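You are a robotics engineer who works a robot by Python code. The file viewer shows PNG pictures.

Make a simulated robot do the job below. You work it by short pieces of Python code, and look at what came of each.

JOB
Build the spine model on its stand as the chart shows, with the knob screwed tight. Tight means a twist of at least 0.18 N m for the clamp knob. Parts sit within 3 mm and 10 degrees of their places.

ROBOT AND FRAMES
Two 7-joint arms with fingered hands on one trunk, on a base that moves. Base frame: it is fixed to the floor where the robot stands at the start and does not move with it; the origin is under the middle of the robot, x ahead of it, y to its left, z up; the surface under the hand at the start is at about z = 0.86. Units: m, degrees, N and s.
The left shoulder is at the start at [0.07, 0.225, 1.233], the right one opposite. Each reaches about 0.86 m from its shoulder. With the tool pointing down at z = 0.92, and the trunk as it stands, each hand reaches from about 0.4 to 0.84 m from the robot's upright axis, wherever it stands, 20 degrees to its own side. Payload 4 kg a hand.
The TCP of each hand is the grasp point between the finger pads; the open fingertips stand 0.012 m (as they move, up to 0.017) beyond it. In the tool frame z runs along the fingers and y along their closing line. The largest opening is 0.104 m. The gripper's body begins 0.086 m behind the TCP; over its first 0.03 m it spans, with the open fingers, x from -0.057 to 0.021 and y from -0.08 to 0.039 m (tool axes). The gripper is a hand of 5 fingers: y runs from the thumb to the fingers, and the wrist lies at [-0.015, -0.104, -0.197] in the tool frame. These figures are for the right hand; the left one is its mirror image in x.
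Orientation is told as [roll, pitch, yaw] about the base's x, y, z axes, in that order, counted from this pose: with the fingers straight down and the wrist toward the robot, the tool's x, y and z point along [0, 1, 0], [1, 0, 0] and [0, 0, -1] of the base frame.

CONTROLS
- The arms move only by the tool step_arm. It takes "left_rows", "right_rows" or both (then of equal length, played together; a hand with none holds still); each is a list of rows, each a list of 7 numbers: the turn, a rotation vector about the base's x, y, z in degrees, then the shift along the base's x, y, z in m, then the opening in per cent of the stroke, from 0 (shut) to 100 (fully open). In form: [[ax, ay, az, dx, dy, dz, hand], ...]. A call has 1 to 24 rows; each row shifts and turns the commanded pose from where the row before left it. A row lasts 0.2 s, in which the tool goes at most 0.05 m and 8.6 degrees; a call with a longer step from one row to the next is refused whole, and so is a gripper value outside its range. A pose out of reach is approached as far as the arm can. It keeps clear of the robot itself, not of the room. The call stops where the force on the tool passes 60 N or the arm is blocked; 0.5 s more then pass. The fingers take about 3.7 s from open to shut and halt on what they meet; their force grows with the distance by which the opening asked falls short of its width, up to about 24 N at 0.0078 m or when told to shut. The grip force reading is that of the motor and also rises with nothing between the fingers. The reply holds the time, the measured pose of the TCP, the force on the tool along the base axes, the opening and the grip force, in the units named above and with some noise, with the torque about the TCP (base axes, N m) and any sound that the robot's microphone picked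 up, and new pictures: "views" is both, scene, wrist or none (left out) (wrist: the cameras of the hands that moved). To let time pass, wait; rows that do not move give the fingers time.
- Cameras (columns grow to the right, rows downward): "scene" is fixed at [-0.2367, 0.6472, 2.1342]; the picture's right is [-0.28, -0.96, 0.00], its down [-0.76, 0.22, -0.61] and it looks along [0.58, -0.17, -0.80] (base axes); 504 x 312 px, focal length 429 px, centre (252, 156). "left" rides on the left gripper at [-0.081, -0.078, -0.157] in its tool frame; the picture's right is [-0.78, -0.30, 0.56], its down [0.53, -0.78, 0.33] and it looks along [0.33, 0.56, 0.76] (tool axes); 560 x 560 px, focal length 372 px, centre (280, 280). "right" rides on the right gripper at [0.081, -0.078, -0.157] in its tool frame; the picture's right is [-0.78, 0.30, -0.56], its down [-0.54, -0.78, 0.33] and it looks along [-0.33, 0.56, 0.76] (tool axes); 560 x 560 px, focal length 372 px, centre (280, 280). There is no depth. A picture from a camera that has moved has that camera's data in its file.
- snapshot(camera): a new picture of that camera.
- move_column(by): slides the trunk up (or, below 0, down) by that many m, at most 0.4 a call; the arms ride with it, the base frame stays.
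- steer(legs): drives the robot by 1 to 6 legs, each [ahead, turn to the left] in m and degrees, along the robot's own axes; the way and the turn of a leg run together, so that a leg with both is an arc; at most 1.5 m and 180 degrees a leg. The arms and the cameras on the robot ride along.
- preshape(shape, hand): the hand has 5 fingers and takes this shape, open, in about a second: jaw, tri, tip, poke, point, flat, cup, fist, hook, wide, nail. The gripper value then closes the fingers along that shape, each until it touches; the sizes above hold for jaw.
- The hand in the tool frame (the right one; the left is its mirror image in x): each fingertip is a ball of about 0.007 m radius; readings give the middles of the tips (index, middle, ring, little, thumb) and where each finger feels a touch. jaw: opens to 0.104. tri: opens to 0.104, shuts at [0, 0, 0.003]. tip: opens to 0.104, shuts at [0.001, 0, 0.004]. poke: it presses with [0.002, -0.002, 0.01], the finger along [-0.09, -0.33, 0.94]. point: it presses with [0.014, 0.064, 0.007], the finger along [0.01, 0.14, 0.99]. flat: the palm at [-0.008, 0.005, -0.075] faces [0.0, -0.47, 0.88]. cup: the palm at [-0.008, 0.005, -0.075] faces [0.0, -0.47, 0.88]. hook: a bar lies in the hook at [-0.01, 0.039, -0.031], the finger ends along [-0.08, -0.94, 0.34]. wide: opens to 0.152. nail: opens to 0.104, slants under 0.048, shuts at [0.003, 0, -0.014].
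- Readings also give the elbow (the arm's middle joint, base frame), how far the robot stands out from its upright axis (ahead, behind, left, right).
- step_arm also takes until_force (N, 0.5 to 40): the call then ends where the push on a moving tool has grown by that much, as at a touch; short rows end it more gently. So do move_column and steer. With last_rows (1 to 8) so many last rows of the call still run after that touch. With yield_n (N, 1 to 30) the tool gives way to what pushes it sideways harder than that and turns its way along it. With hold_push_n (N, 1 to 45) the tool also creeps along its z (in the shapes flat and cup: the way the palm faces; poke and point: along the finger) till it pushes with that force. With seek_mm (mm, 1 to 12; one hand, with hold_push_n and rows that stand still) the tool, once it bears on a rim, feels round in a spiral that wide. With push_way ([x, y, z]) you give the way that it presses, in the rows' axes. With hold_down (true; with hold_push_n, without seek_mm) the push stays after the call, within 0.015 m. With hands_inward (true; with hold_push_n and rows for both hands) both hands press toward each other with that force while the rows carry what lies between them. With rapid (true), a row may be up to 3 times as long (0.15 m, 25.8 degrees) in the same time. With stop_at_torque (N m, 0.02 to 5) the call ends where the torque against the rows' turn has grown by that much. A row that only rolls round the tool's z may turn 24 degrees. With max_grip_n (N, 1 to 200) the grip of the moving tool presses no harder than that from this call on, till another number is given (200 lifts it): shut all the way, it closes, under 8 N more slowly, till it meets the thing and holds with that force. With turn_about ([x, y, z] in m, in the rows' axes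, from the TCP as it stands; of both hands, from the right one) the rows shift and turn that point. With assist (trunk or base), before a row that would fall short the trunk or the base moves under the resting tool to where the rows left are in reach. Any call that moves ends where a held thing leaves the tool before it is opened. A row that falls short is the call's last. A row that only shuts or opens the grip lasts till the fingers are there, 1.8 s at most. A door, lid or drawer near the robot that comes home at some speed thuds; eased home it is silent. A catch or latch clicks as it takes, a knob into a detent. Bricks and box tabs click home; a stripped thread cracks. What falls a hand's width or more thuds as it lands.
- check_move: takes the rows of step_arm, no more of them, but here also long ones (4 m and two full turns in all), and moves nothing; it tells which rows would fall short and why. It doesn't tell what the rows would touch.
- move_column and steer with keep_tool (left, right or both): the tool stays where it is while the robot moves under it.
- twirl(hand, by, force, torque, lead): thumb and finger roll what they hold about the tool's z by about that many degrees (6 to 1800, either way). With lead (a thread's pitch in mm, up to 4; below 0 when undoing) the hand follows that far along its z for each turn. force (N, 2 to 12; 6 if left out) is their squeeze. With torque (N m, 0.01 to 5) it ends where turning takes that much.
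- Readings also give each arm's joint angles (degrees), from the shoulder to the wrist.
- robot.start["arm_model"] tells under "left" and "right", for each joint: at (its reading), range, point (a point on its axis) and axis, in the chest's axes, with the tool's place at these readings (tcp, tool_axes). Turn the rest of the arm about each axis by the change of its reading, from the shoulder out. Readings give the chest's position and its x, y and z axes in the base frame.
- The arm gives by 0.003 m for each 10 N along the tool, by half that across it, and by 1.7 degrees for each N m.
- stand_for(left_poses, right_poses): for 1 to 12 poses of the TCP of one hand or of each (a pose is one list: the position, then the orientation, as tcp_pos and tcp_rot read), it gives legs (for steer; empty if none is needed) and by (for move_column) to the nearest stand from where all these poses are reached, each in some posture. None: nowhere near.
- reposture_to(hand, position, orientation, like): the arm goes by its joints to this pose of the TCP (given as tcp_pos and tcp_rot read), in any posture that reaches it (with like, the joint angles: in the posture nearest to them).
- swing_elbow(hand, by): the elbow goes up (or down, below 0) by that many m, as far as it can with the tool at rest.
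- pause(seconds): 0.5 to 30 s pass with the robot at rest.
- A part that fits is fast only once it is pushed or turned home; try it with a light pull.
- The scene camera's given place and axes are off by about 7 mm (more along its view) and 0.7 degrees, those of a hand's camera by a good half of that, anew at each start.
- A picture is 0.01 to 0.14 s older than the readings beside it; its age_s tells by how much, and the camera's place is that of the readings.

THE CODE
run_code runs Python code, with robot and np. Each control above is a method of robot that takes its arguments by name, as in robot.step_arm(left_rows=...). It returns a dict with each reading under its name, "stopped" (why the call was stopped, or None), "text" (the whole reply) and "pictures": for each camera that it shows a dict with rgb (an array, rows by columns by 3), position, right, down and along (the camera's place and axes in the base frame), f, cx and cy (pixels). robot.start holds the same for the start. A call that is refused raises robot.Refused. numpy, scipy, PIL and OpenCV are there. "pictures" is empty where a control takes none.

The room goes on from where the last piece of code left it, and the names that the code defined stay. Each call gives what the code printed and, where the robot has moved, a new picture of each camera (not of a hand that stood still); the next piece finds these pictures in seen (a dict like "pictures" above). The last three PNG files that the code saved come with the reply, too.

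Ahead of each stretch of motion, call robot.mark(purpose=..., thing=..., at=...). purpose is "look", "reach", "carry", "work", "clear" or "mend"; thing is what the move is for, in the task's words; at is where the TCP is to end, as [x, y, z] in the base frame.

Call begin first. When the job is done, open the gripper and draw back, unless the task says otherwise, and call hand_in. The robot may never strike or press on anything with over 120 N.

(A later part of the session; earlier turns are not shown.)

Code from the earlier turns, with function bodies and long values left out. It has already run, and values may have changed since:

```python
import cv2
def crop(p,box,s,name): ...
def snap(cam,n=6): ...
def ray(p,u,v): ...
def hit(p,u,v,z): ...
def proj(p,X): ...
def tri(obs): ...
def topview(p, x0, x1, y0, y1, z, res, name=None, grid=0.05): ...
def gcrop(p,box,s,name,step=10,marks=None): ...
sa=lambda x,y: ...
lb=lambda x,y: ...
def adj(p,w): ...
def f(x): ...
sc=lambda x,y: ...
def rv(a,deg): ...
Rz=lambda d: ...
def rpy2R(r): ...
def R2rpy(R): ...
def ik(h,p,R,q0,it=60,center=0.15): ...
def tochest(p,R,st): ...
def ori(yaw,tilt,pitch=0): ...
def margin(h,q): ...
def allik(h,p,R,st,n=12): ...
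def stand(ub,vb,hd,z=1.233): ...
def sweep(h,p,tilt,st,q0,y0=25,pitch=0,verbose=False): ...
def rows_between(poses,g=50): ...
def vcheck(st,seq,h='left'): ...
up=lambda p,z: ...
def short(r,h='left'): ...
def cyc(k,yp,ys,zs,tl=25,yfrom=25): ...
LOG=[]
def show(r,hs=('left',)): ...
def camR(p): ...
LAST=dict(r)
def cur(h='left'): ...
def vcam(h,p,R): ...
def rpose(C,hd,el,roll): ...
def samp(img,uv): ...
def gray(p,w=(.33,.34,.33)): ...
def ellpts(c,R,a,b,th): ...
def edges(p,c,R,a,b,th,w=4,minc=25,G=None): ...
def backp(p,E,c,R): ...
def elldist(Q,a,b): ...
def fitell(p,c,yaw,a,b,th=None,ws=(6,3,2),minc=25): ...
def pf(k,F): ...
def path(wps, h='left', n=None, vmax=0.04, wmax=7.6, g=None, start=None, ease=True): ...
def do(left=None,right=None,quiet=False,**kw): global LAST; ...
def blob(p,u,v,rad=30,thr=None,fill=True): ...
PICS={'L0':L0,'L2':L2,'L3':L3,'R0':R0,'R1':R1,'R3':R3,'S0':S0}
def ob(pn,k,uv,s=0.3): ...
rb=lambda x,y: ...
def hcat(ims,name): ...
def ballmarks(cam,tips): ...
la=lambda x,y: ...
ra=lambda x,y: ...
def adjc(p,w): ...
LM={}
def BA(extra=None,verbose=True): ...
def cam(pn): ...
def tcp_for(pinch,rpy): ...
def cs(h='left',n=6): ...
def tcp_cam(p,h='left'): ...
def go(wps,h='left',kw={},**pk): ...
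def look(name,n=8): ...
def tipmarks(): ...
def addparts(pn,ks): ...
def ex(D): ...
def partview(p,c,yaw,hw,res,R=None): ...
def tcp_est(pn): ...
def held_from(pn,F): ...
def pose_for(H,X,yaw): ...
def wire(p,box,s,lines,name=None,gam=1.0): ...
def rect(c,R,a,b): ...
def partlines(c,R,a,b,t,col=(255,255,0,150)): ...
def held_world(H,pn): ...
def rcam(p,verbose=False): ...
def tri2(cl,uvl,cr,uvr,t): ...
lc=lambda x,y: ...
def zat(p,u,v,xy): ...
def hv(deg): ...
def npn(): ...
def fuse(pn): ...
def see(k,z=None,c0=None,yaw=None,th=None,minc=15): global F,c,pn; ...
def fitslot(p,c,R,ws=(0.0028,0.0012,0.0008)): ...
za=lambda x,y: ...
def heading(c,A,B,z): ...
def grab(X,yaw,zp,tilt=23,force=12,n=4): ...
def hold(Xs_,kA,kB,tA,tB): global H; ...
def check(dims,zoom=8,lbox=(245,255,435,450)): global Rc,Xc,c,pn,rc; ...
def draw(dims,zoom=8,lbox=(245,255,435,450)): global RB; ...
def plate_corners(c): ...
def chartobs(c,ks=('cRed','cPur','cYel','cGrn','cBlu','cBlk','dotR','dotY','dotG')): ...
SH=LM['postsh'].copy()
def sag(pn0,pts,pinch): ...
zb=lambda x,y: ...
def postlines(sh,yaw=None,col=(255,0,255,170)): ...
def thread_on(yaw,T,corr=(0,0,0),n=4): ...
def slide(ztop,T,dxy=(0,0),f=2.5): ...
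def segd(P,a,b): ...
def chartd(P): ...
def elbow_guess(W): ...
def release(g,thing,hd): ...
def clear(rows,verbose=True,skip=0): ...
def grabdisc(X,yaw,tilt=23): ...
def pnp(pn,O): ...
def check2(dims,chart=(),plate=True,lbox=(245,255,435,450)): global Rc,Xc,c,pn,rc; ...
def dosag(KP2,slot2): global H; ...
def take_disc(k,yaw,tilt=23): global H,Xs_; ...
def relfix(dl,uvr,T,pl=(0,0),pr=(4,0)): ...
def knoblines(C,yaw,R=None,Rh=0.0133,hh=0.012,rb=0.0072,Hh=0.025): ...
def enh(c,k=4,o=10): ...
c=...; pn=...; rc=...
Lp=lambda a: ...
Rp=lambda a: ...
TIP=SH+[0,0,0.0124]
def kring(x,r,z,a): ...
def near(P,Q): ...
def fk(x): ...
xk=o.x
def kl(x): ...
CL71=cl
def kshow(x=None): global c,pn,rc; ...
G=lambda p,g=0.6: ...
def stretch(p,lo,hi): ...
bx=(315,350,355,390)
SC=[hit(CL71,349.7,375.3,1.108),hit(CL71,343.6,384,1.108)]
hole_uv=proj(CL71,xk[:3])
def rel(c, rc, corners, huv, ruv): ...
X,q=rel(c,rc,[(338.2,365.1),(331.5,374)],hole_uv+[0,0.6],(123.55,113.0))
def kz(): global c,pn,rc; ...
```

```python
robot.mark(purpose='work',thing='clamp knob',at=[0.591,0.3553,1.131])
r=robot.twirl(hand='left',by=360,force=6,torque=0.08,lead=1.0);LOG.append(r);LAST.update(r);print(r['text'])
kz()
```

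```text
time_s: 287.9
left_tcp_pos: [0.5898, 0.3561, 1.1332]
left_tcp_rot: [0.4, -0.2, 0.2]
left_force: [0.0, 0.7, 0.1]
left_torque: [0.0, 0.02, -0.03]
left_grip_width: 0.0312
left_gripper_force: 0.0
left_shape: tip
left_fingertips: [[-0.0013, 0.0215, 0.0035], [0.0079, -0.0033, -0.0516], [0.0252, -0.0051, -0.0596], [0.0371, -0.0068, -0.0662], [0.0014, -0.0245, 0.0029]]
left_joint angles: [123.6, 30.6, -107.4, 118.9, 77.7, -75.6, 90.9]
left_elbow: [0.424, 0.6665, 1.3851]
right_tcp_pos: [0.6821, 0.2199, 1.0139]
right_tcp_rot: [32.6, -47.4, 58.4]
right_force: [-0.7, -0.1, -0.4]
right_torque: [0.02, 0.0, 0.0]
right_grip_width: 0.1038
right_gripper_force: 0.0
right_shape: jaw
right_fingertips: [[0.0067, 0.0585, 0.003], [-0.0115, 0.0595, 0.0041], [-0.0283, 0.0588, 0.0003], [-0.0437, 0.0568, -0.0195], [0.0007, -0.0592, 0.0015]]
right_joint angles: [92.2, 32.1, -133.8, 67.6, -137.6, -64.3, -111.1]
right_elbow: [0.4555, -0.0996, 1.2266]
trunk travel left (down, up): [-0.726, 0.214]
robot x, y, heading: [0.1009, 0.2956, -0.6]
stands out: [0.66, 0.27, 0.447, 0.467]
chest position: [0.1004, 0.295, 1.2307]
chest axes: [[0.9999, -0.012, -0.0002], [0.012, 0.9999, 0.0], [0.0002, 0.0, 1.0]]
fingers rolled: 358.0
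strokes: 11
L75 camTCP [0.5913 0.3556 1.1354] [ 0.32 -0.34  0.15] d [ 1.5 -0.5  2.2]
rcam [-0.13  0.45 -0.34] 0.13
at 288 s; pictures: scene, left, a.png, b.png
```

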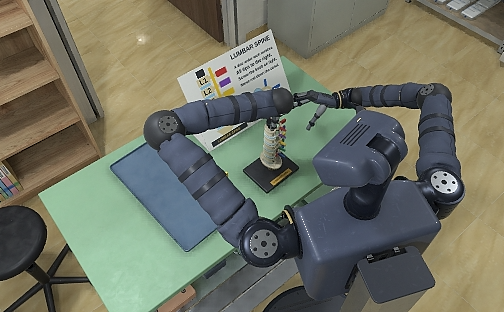

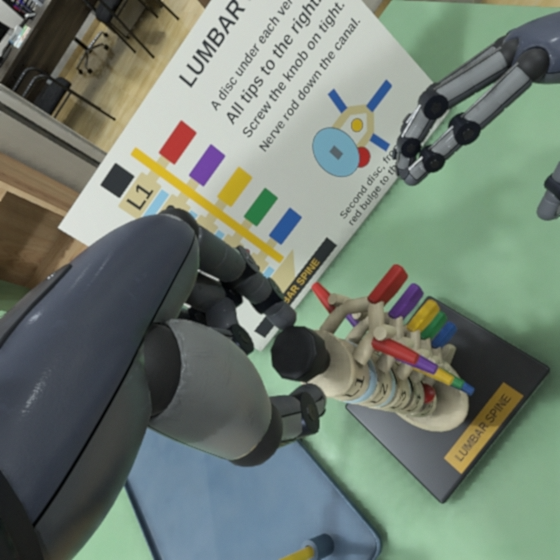

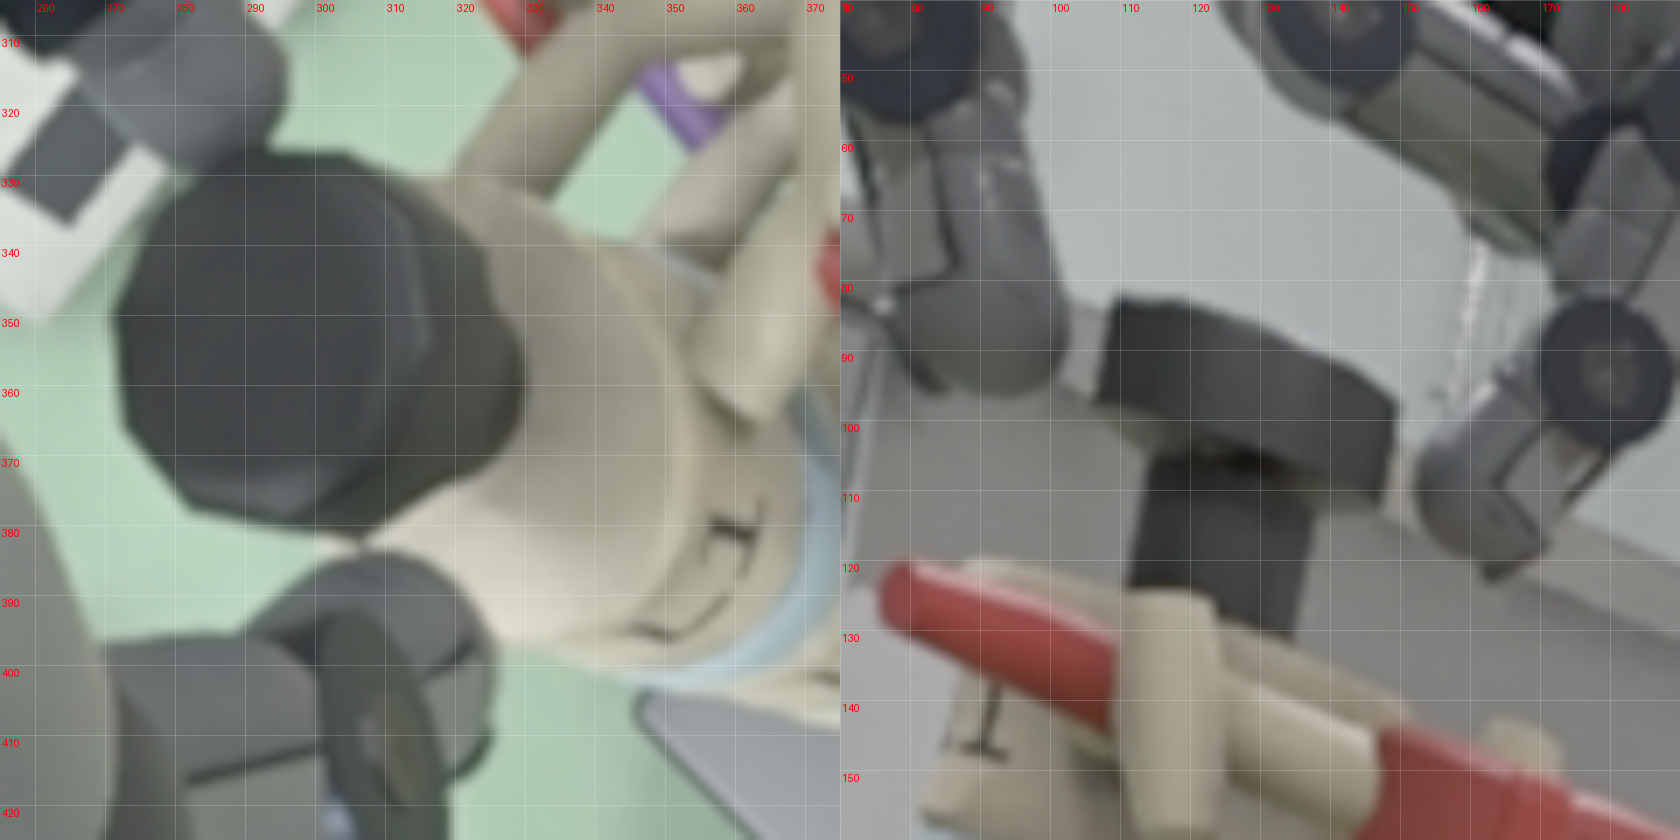

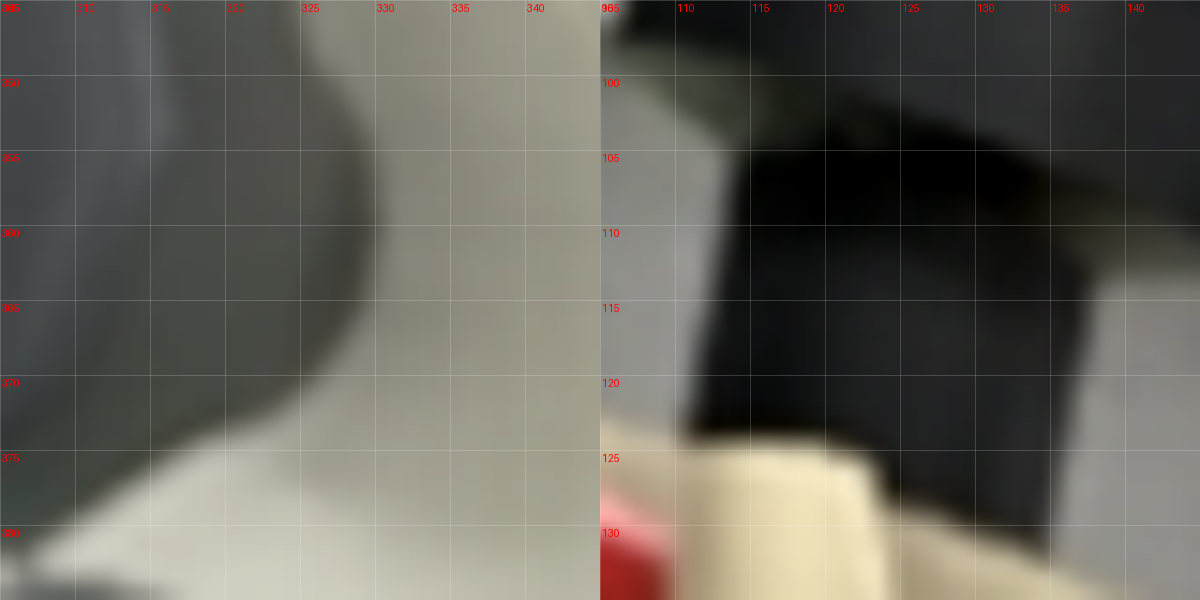

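```python
r=robot.twirl(hand='left',by=900,force=7,torque=0.07,lead=1.4);LOG.append(r);LAST.update(r)
def brief(r):print('\n'.join(l for l in r['text'].split('\n') if not l.startswith(('right','chest','trunk','stands','robot x'))), '\nstopped:',r['stopped'])
brief(r)
kz()
```

```text
time_s: 326.6
left_tcp_pos: [0.5892, 0.3557, 1.1309]
left_tcp_rot: [0.4, -0.2, 0.2]
left_force: [-0.4, 0.7, 0.8]
left_mean force: [1.04, -0.12, 0.03]
left_torque: [0.02, -0.02, 0.02]
left_grip_width: 0.0262
left_gripper_force: 0.0
left_shape: tip
left_fingertips: [[-0.0058, 0.0206, 0.004], [0.0092, -0.0026, -0.0508], [0.0247, -0.0056, -0.059], [0.037, -0.0072, -0.0644], [0.0059, -0.0212, 0.0025]]
left_joint angles: [123.4, 30.7, -107.5, 119.3, 77.3, -75.6, 91.3]
left_elbow: [0.4245, 0.6676, 1.385]
fingers rolled: 675.0
strokes: 18
stopped: the twist at the wrist rose to the torque asked for 
stopped: the twist at the wrist rose to the torque asked for
L76 camTCP [0.5897 0.3562 1.1313] [ 0.31 -0.29  0.21] d [0.5 0.5 0.4]
rcam [-0.3   0.55 -0.44] 0.15
at 327 s; pictures: scene, left, a.png, b.png
```

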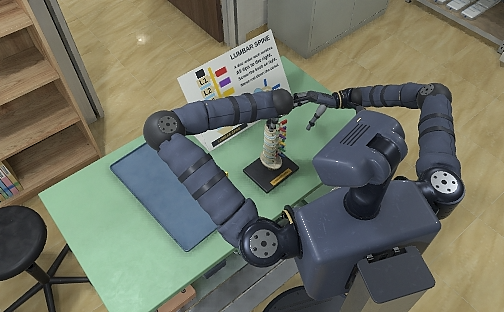

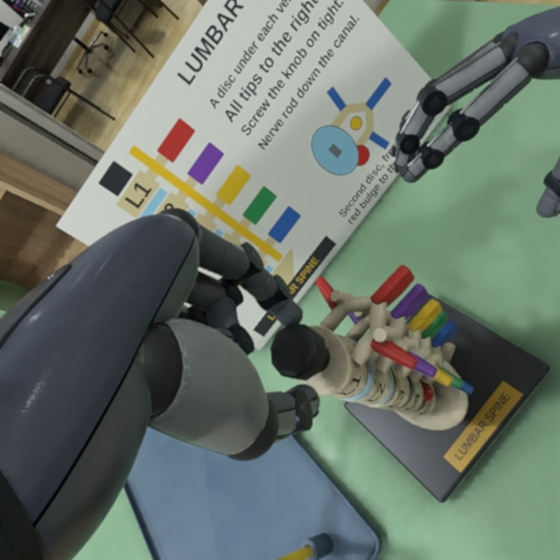

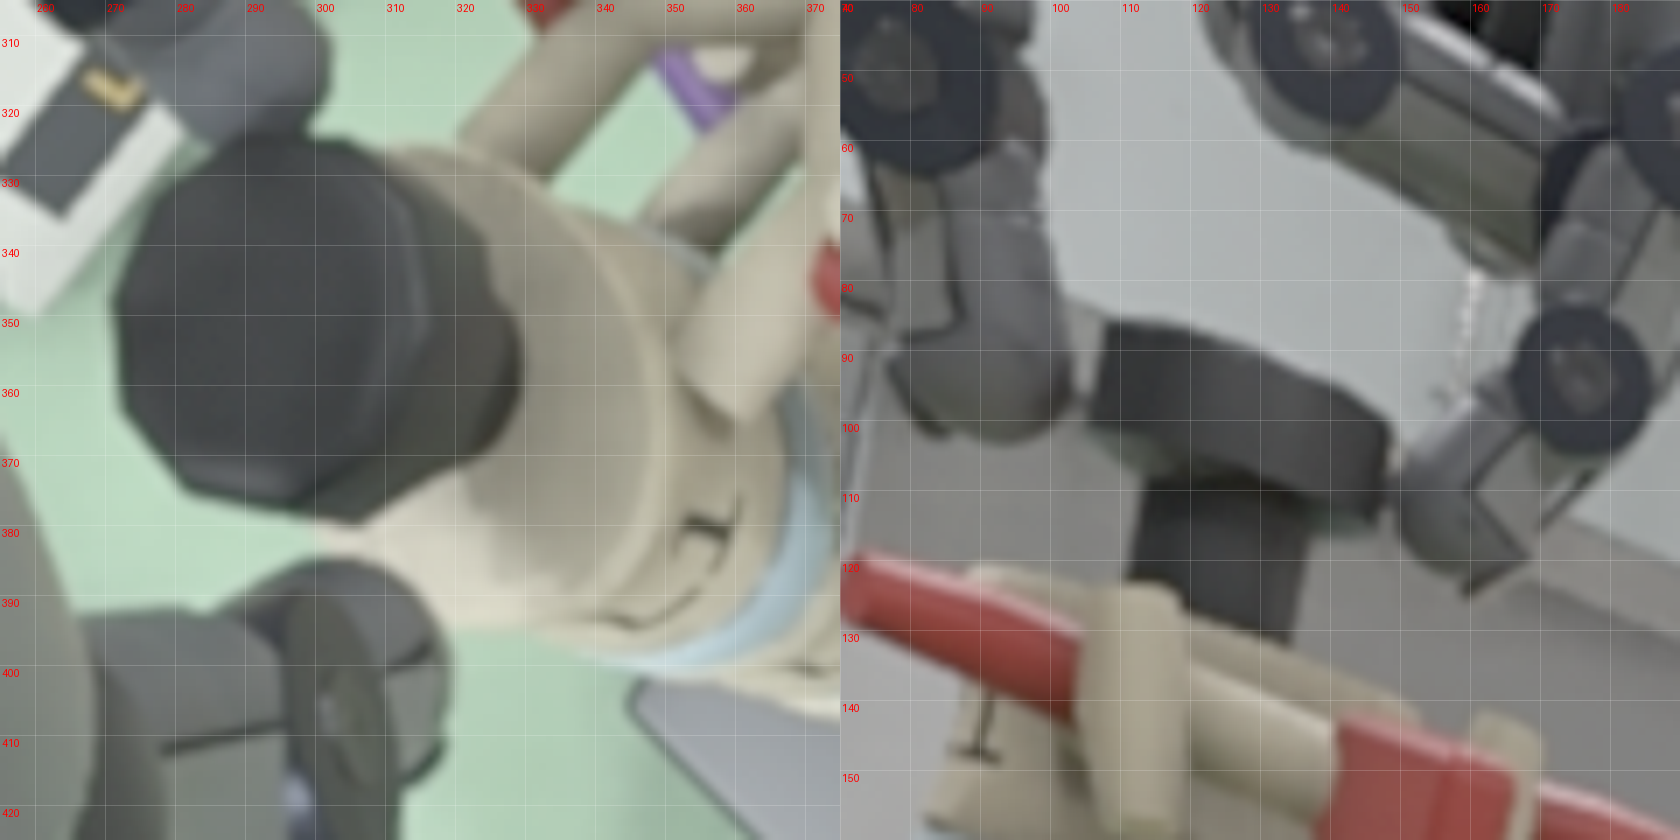

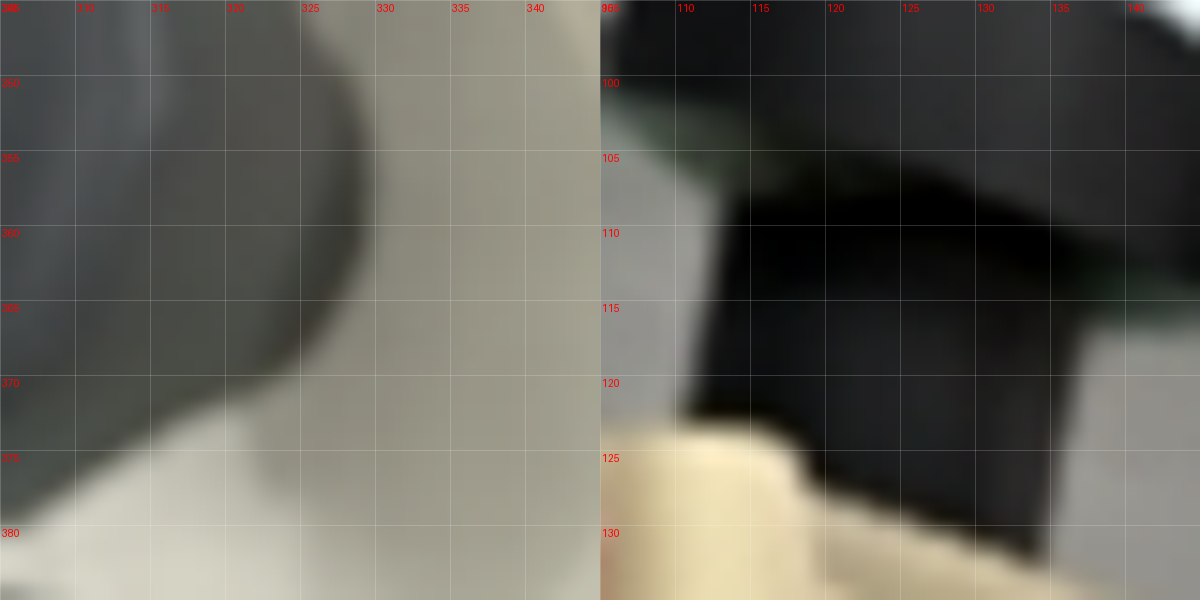

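```python
hcat([gcrop(G(PICS[k],.7),(0,70,260,520),3,None,20) for k in('RL75','RL76')],'a.png')
hcat([gcrop(PICS[k],(290,250,560,510),3.4,None,20) for k in('L75','L76')],'b.png')
ga,gb=[cv2.cvtColor(PICS[k]['rgb'],cv2.COLOR_RGB2GRAY) for k in('RL75','RL76')]
pts=np.array([[165,165],[155,220],[142,275],[134,330],[122,380],[30,400]],np.float32)
f2,s,_=cv2.calcOpticalFlowPyrLK(ga,gb,pts[:,None],None,winSize=(25,25),maxLevel=2);print(f2[:,0]-pts)
for z in(1.09,1.06):print(proj(rc,up(SH+0.06*hv(-65),z)),proj(rc,up(SH+0.06*hv(-70),z)))
print(LM.keys() if isinstance(LM,dict) else LM)
```

```text
[[-8.0204 -1.7723]
 [-6.2516 -0.8663]
 [-4.5813  0.1412]
 [-1.845   0.4148]
 [-1.6254  0.6642]
 [-0.2158 -0.0211]]
[159.9452 165.6858] [151.6003 163.0389]
[149.8617 215.7495] [141.5065 214.0138]
dict_keys(['L1', 'L2', 'L3', 'L4', 'L5', 'cBlk', 'cBlu', 'cGrn', 'cPur', 'cRed', 'cYel', 'dA', 'dB', 'dC', 'dD', 'dR', 'dotG', 'dotR', 'dotY', 'nFL', 'nFR', 'nNL', 'nNR', 'nerve', 'postsh', 'posttop', 'dA2'])
at 327 s; pictures: a.png, b.png
```

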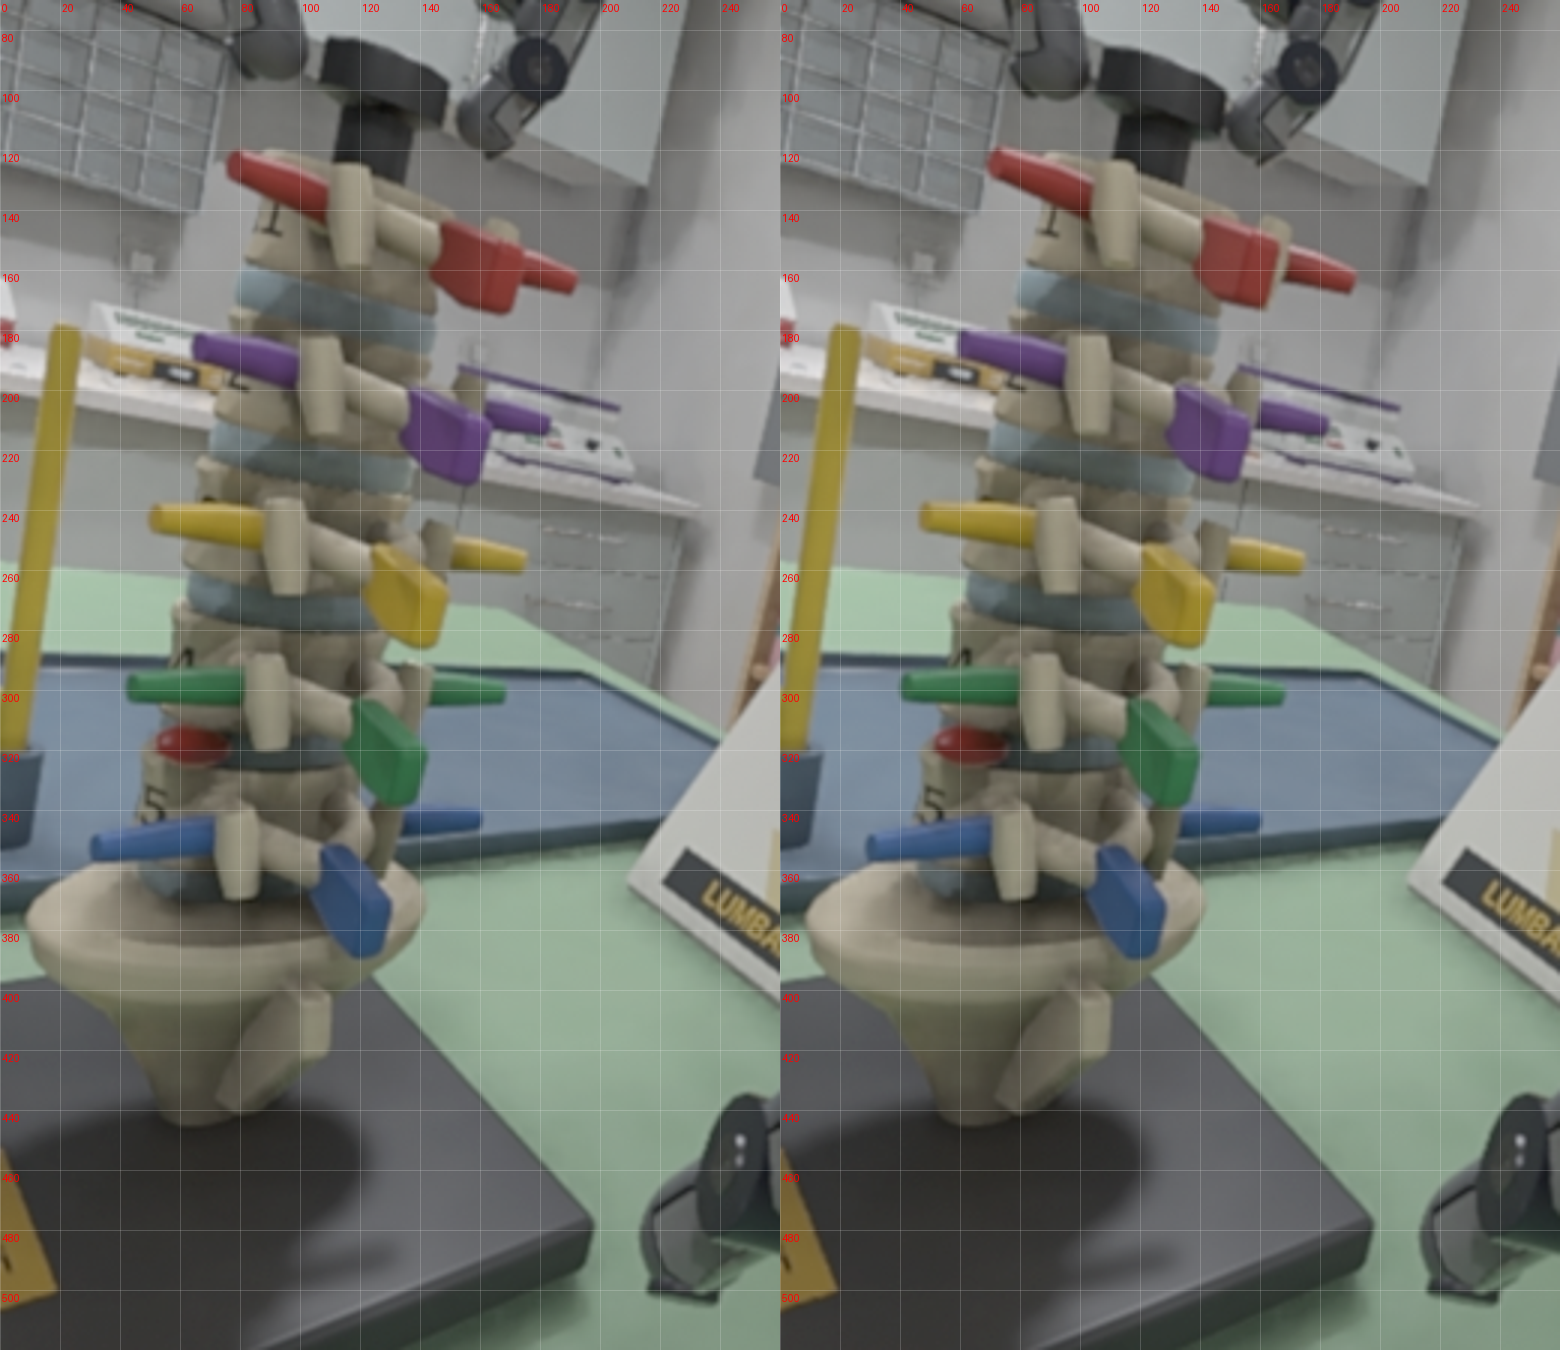

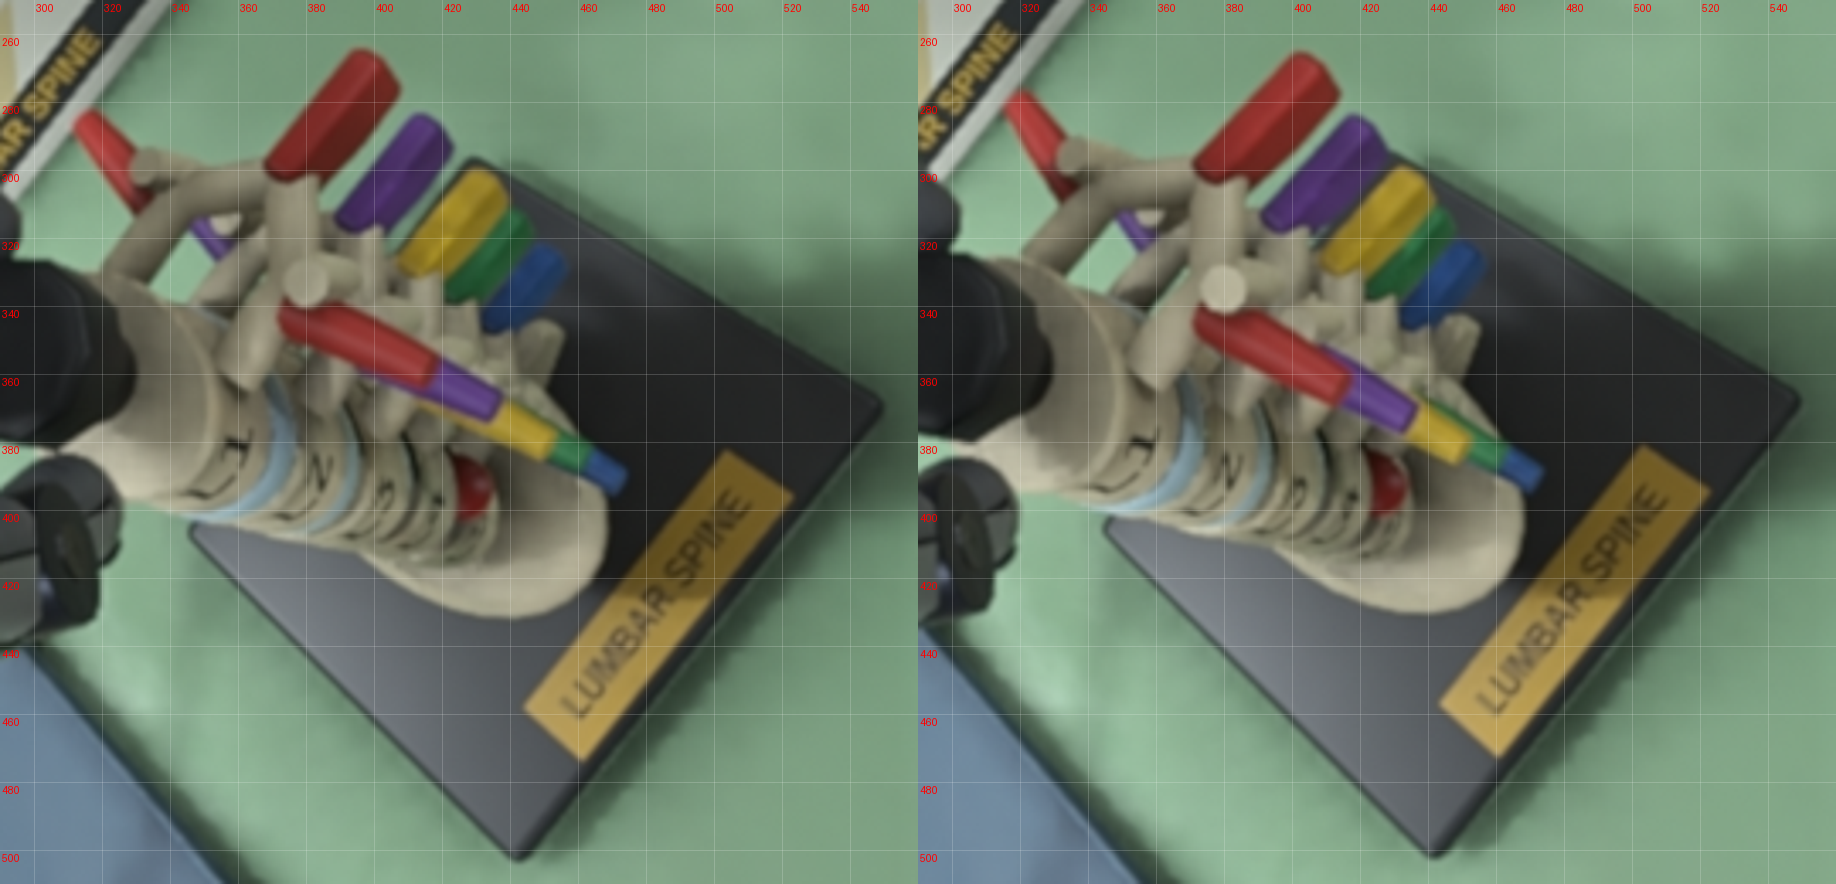

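```python
robot.mark(purpose='work',thing='clamp knob',at=[0.591,0.3556,1.131])
r=do([[0,0,0,0.0008,0,0,20],[0,0,0,0,0,0,0],[0,0,0,0,0,0,0]],max_grip_n=200);print(LAST['left_fingertips'])
r=do([[0,0,-1.5,0,0,0,0]]*18+[[0,0,0,0,0,0,0]]*3,stop_at_torque=0.25);brief(r)
kz()
def drift(a,b):
    ga,gb=[cv2.cvtColor(PICS[k]['rgb'],cv2.COLOR_RGB2GRAY) for k in(a,b)]
    pts=np.array([[165,165],[155,220],[142,275],[134,330],[122,380],[30,400],[195,482]],np.float32)
    f2,s,_=cv2.calcOpticalFlowPyrLK(ga,gb,pts[:,None],None,winSize=(25,25),maxLevel=2);print((f2[:,0]-pts).round(2).tolist())
drift('RL75','R'+pn)
```

```text
t=328.2 stopped=None
 left p=[0.5906, 0.3558, 1.1305] r=[0.4, -0.2, 0.2] F=[-0.5, 0.2, -0.4] T=[0.01, -0.01, -0.07] w=0.0193 gf=24.0 q=[123.3, 30.7, -107.5, 119.1, 77.2, -75.5, 91.1] {'left_mean force': [-0.57, 0.77, 0.02], 'left_touch': [[-0.002, 0.0136, 0.0033], None, None, None, [0.0011, -0.0125, 0.0032]], 'right_mean force': [-0.09, 0.21, 0.13], "left joints allow a turn about the tool's z of": [230.0, -130.0]}
[[-0.0008, 0.0176, 0.0044], [0.0088, -0.0038, -0.0567], [0.0255, -0.0056, -0.0641], [0.0363, -0.008, -0.0689], [0.0016, -0.0182, 0.0025]]
t=332.6 stopped=None
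 left p=[0.5906, 0.3563, 1.1304] r=[0.1, -0.3, -27.0] F=[-1.0, 1.4, -0.3] T=[-0.01, -0.03, 0.09] w=0.0193 gf=24.0 q=[120.1, 39.4, -105.8, 119.2, 80.3, -60.4, 59.4] {'left_mean force': [-0.05, 1.71, 0.02], 'left_touch': [[0.0001, 0.0147, 0.0037], None, None, None, [-0.001, -0.0123, 0.0033]], 'right_mean force': [-0.17, -0.21, 0.18], "left joints allow a turn about the tool's z of": [200.0, -160.0]}
time_s: 332.6
left_tcp_pos: [0.5906, 0.3563, 1.1304]
left_tcp_rot: [0.1, -0.3, -27.0]
left_force: [-1.0, 1.4, -0.3]
left_mean force: [-0.05, 1.71, 0.02]
left_torque: [-0.01, -0.03, 0.09]
left_grip_width: 0.0193
left_gripper_force: 24.0
left_shape: tip
left_fingertips: [[0.0004, 0.0176, 0.0033], [0.0094, -0.002, -0.0586], [0.0253, -0.0047, -0.0663], [0.0368, -0.0059, -0.0698], [-0.0008, -0.0172, 0.0033]]
left_touch: [[0.0001, 0.0147, 0.0037], -, -, -, [-0.001, -0.0123, 0.0033]]
left_joint angles: [120.1, 39.4, -105.8, 119.2, 80.3, -60.4, 59.4]
left_elbow: [0.4099, 0.7115, 1.3609]
left joints allow a turn about the tool's z of: [200.0, -160.0] 
stopped: None
L77 camTCP [0.5909 0.356  1.1312] [  0.07  -0.44 -27.  ] d [ 0.3 -0.3  0.8]
rcam [-0.13  0.41 -0.39] 0.16
[[-11.0600004196167, -2.2200000286102295], [-8.609999656677246, -1.2999999523162842], [-5.130000114440918, 0.3100000023841858], [-2.0999999046325684, 0.3799999952316284], [-1.0, 0.5600000023841858], [0.3199999928474426, 0.05999999865889549], [0.009999999776482582, 0.12999999523162842]]
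at 333 s; pictures: scene, left, a.png, b.png
```

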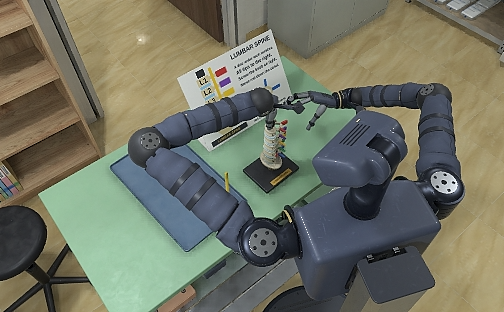

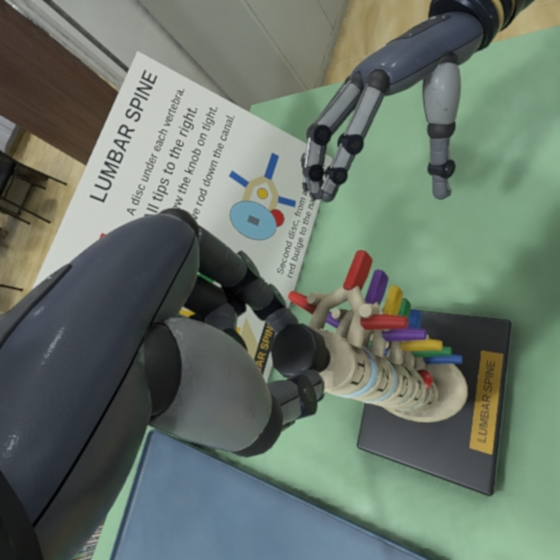

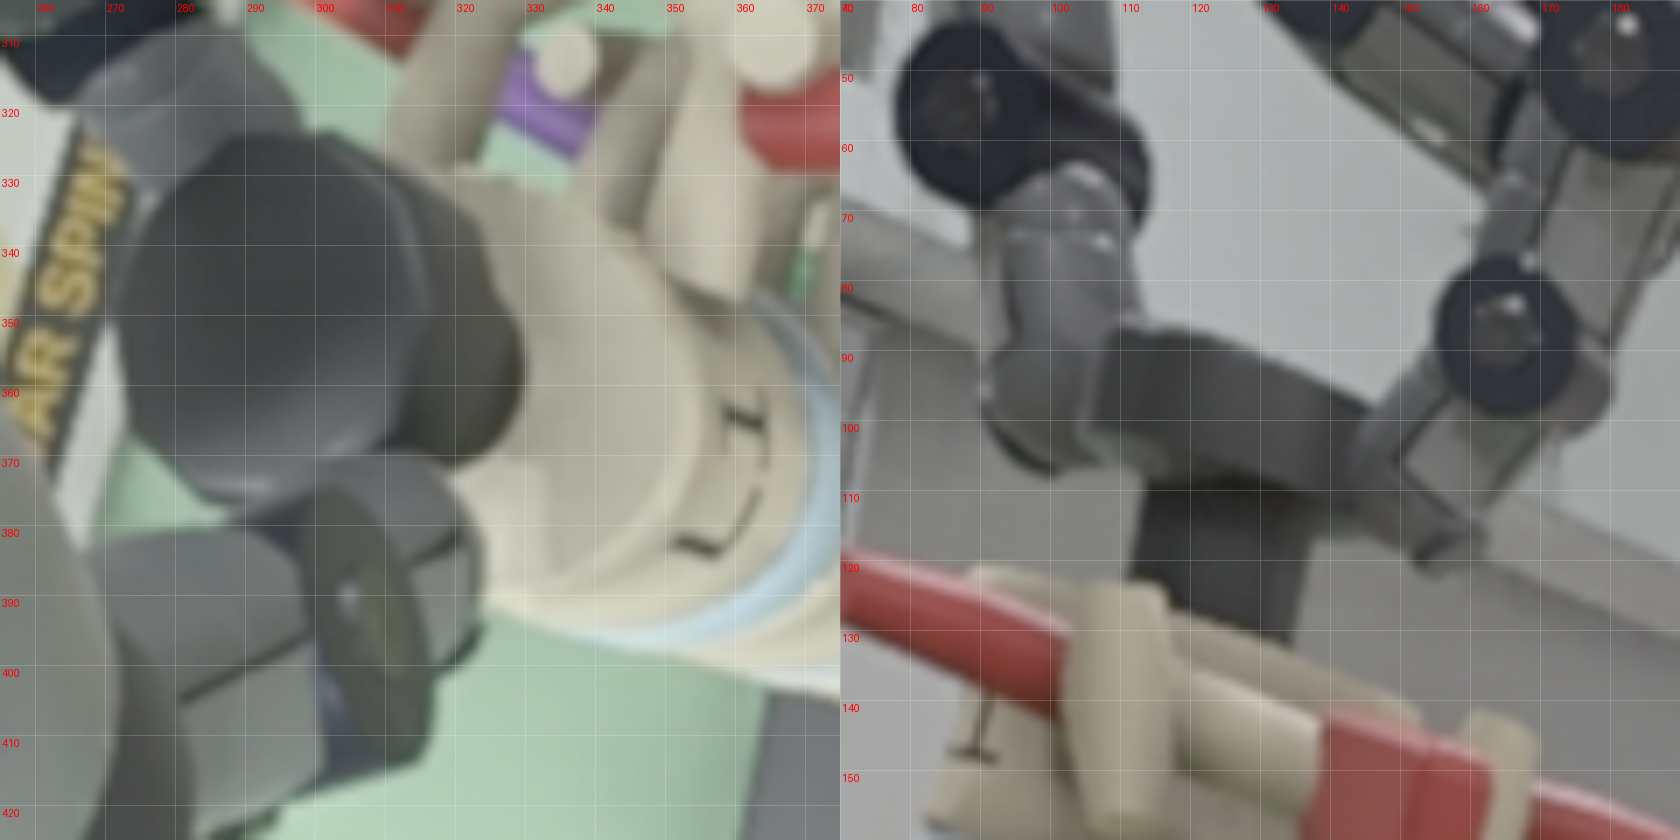

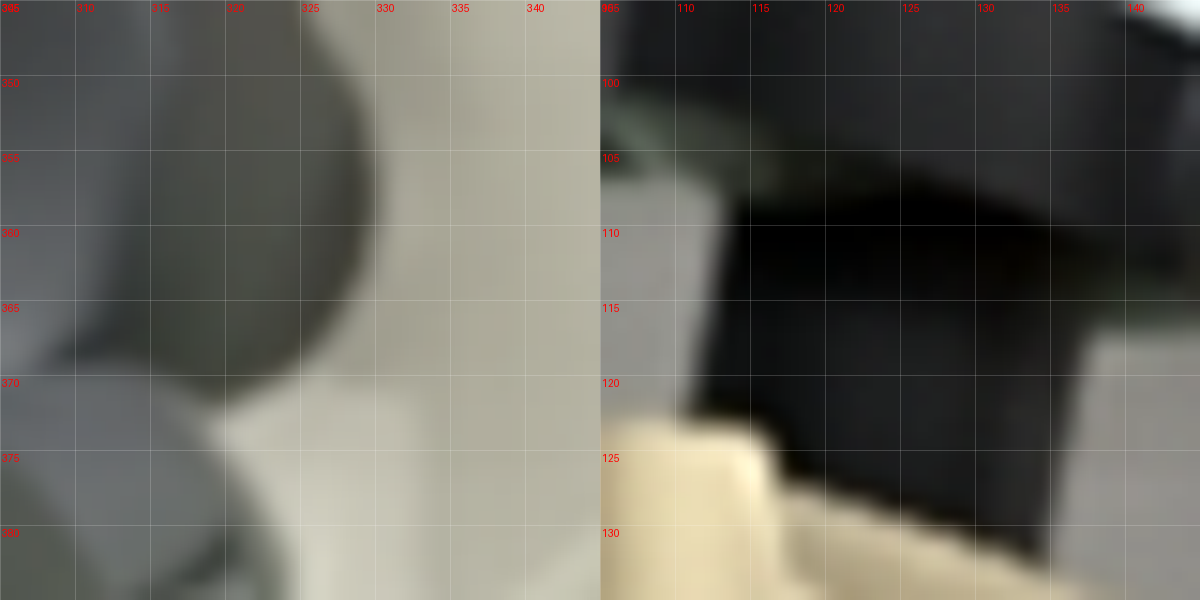

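```python
print(np.linalg.norm(SC[0]-SC[1]),np.linalg.norm(SC[0]-hit(CL71,337.6,364.2,1.108)))
r=do([[0,0,-1.5,0,0.0002,0,0]]*2+[[0,0,-1.5,0,0,0,0]]*16+[[0,0,0,0,0,0,0]]*2,stop_at_torque=0.17)
kz();drift('RL75','R'+pn);print(LAST['left_fingertips'])
s=robot.snapshot(camera='right');print([k for k in s if k!='pictures'])
```

```text
0.006259156683702095 0.010234373395231033
t=336.7 stopped=None
 left p=[0.5907, 0.3557, 1.1303] r=[0.4, -0.6, -53.7] F=[1.9, -0.7, 0.9] T=[0.01, -0.04, 0.12] w=0.019 gf=23.5 q=[113.3, 44.1, -100.3, 113.7, 96.1, -53.0, 18.7] {'left_mean force': [1.72, -0.77, 0.83], 'left_touch': [[-0.0004, 0.0136, 0.0039], None, None, None, [0.0005, -0.0114, 0.0028]], 'right_mean force': [-0.16, -0.01, 0.0], "left joints allow a turn about the tool's z of": [170.0, -180.0]}
L78 camTCP [0.5909 0.3552 1.1316] [  0.25  -0.69 -53.88] d [ 0.2 -0.5  1.3]
rcam [-0.92  1.11 -0.09] 0.17
[[-12.609999656677246, -3.0299999713897705], [-9.539999961853027, -1.7799999713897705], [-5.78000020980835, -0.4699999988079071], [-2.569999933242798, 0.029999999329447746], [-1.690000057220459, 0.14000000059604645], [1.149999976158142, 0.5299999713897705], [-0.5299999713897705, -0.3400000035762787]]
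[[0.0004, 0.0176, 0.0033], [0.0094, -0.002, -0.0586], [0.0253, -0.0047, -0.0663], [0.0368, -0.0059, -0.0698], [0.0001, -0.016, 0.0034]]
['stopped', 'text', 'taken']
at 337 s; pictures: scene, left, a.png, b.png
```

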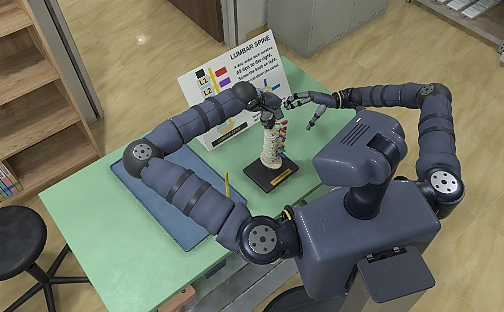

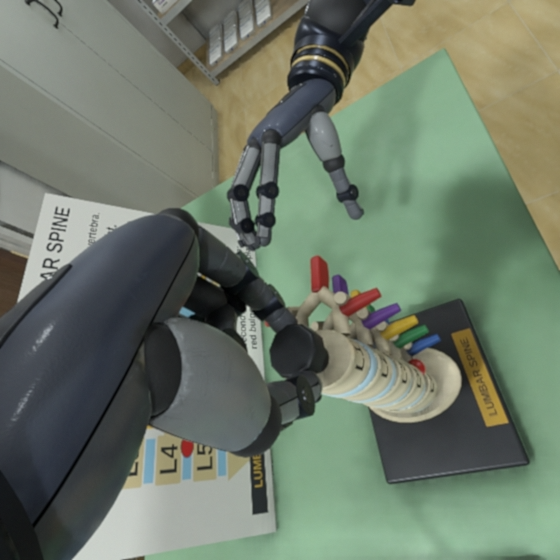

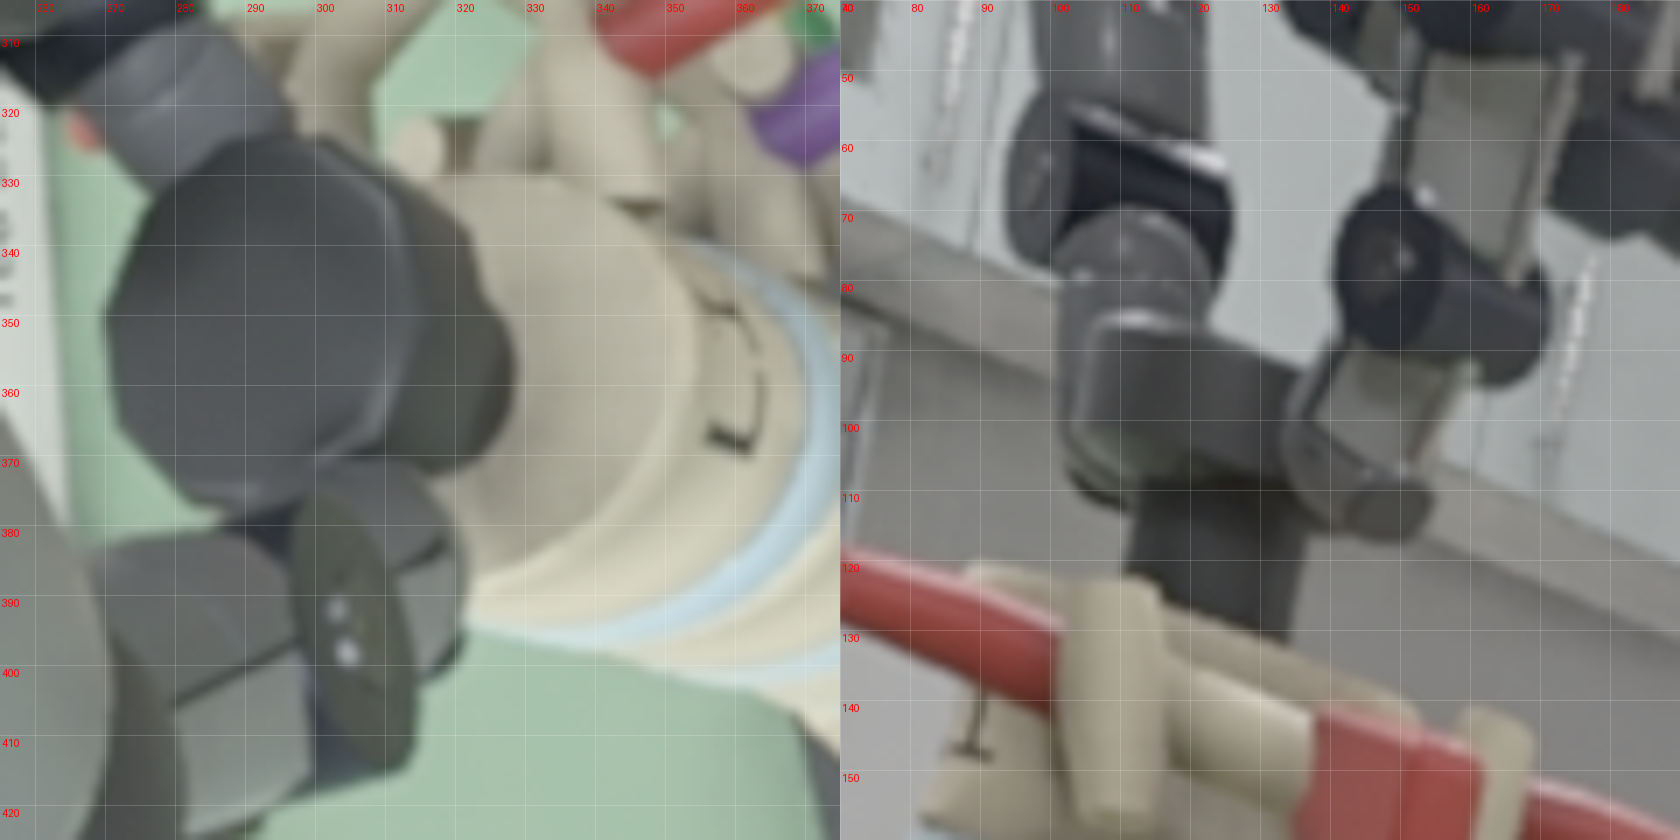

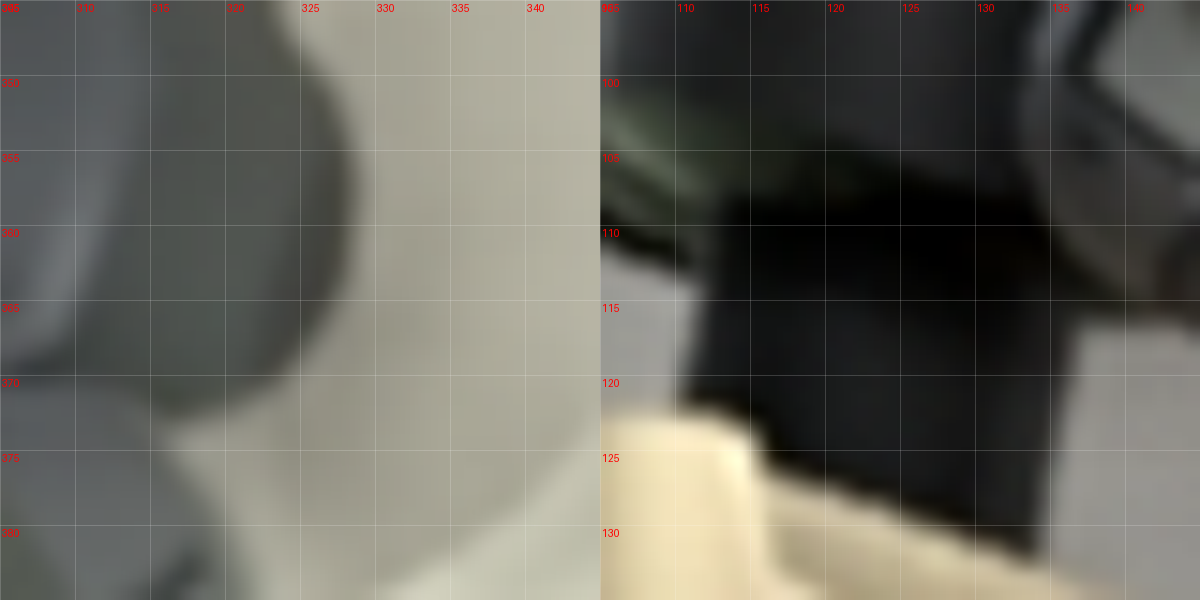

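```python
def tighten(deg=27,lim=0.14):
    F=np.array(LAST['left_mean force'])*0.00025
    rows=[[0,0,-deg/12,F[0]/2,F[1]/2,0,0]]*2+[[0,0,-deg/12,0,0,0,0]]*10+[[0,0,0,0,0,0,0]]*2
    clear(rows)
    r=do(rows,stop_at_torque=lim)
    kz();drift('RL75','R'+pn);return r
r=tighten()
```

```text
14 {'rod': (0.153, 5, 1), 'post': (0.023, 1, 1), 'chart': (0.287, 0, 12), 'right': (0.108, 1, 0)} ok
t=340.0 stopped=None
 left p=[0.5908, 0.3555, 1.1302] r=[0.2, -0.5, -81.0] F=[1.0, -2.8, 0.6] T=[-0.05, -0.03, 0.1] w=0.019 gf=24.4 q=[104.7, 42.7, -92.1, 103.4, 115.4, -59.8, -22.3] {'left_mean force': [0.49, -2.47, 0.09], 'left_touch': [[0.0002, 0.0149, 0.0034], None, None, None, [0.0011, -0.0127, 0.0032]], 'right_mean force': [-0.18, -0.01, -0.12], "left joints allow a turn about the tool's z of": [150.0, -210.0]}
L79 camTCP [0.5907 0.3568 1.1309] [  0.34  -0.54 -80.86] d [-0.1  1.3  0.7]
rcam [-0.88  1.23 -0.29] 0.14
[[-12.489999771118164, -2.5399999618530273], [-9.350000381469727, -1.5299999713897705], [-5.340000152587891, -0.33000001311302185], [-2.240000009536743, -0.15000000596046448], [-1.440000057220459, 0.07000000029802322], [0.800000011920929, -0.5199999809265137], [-0.41999998688697815, -0.550000011920929]]
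at 340 s; pictures: scene, left, a.png, b.png
```

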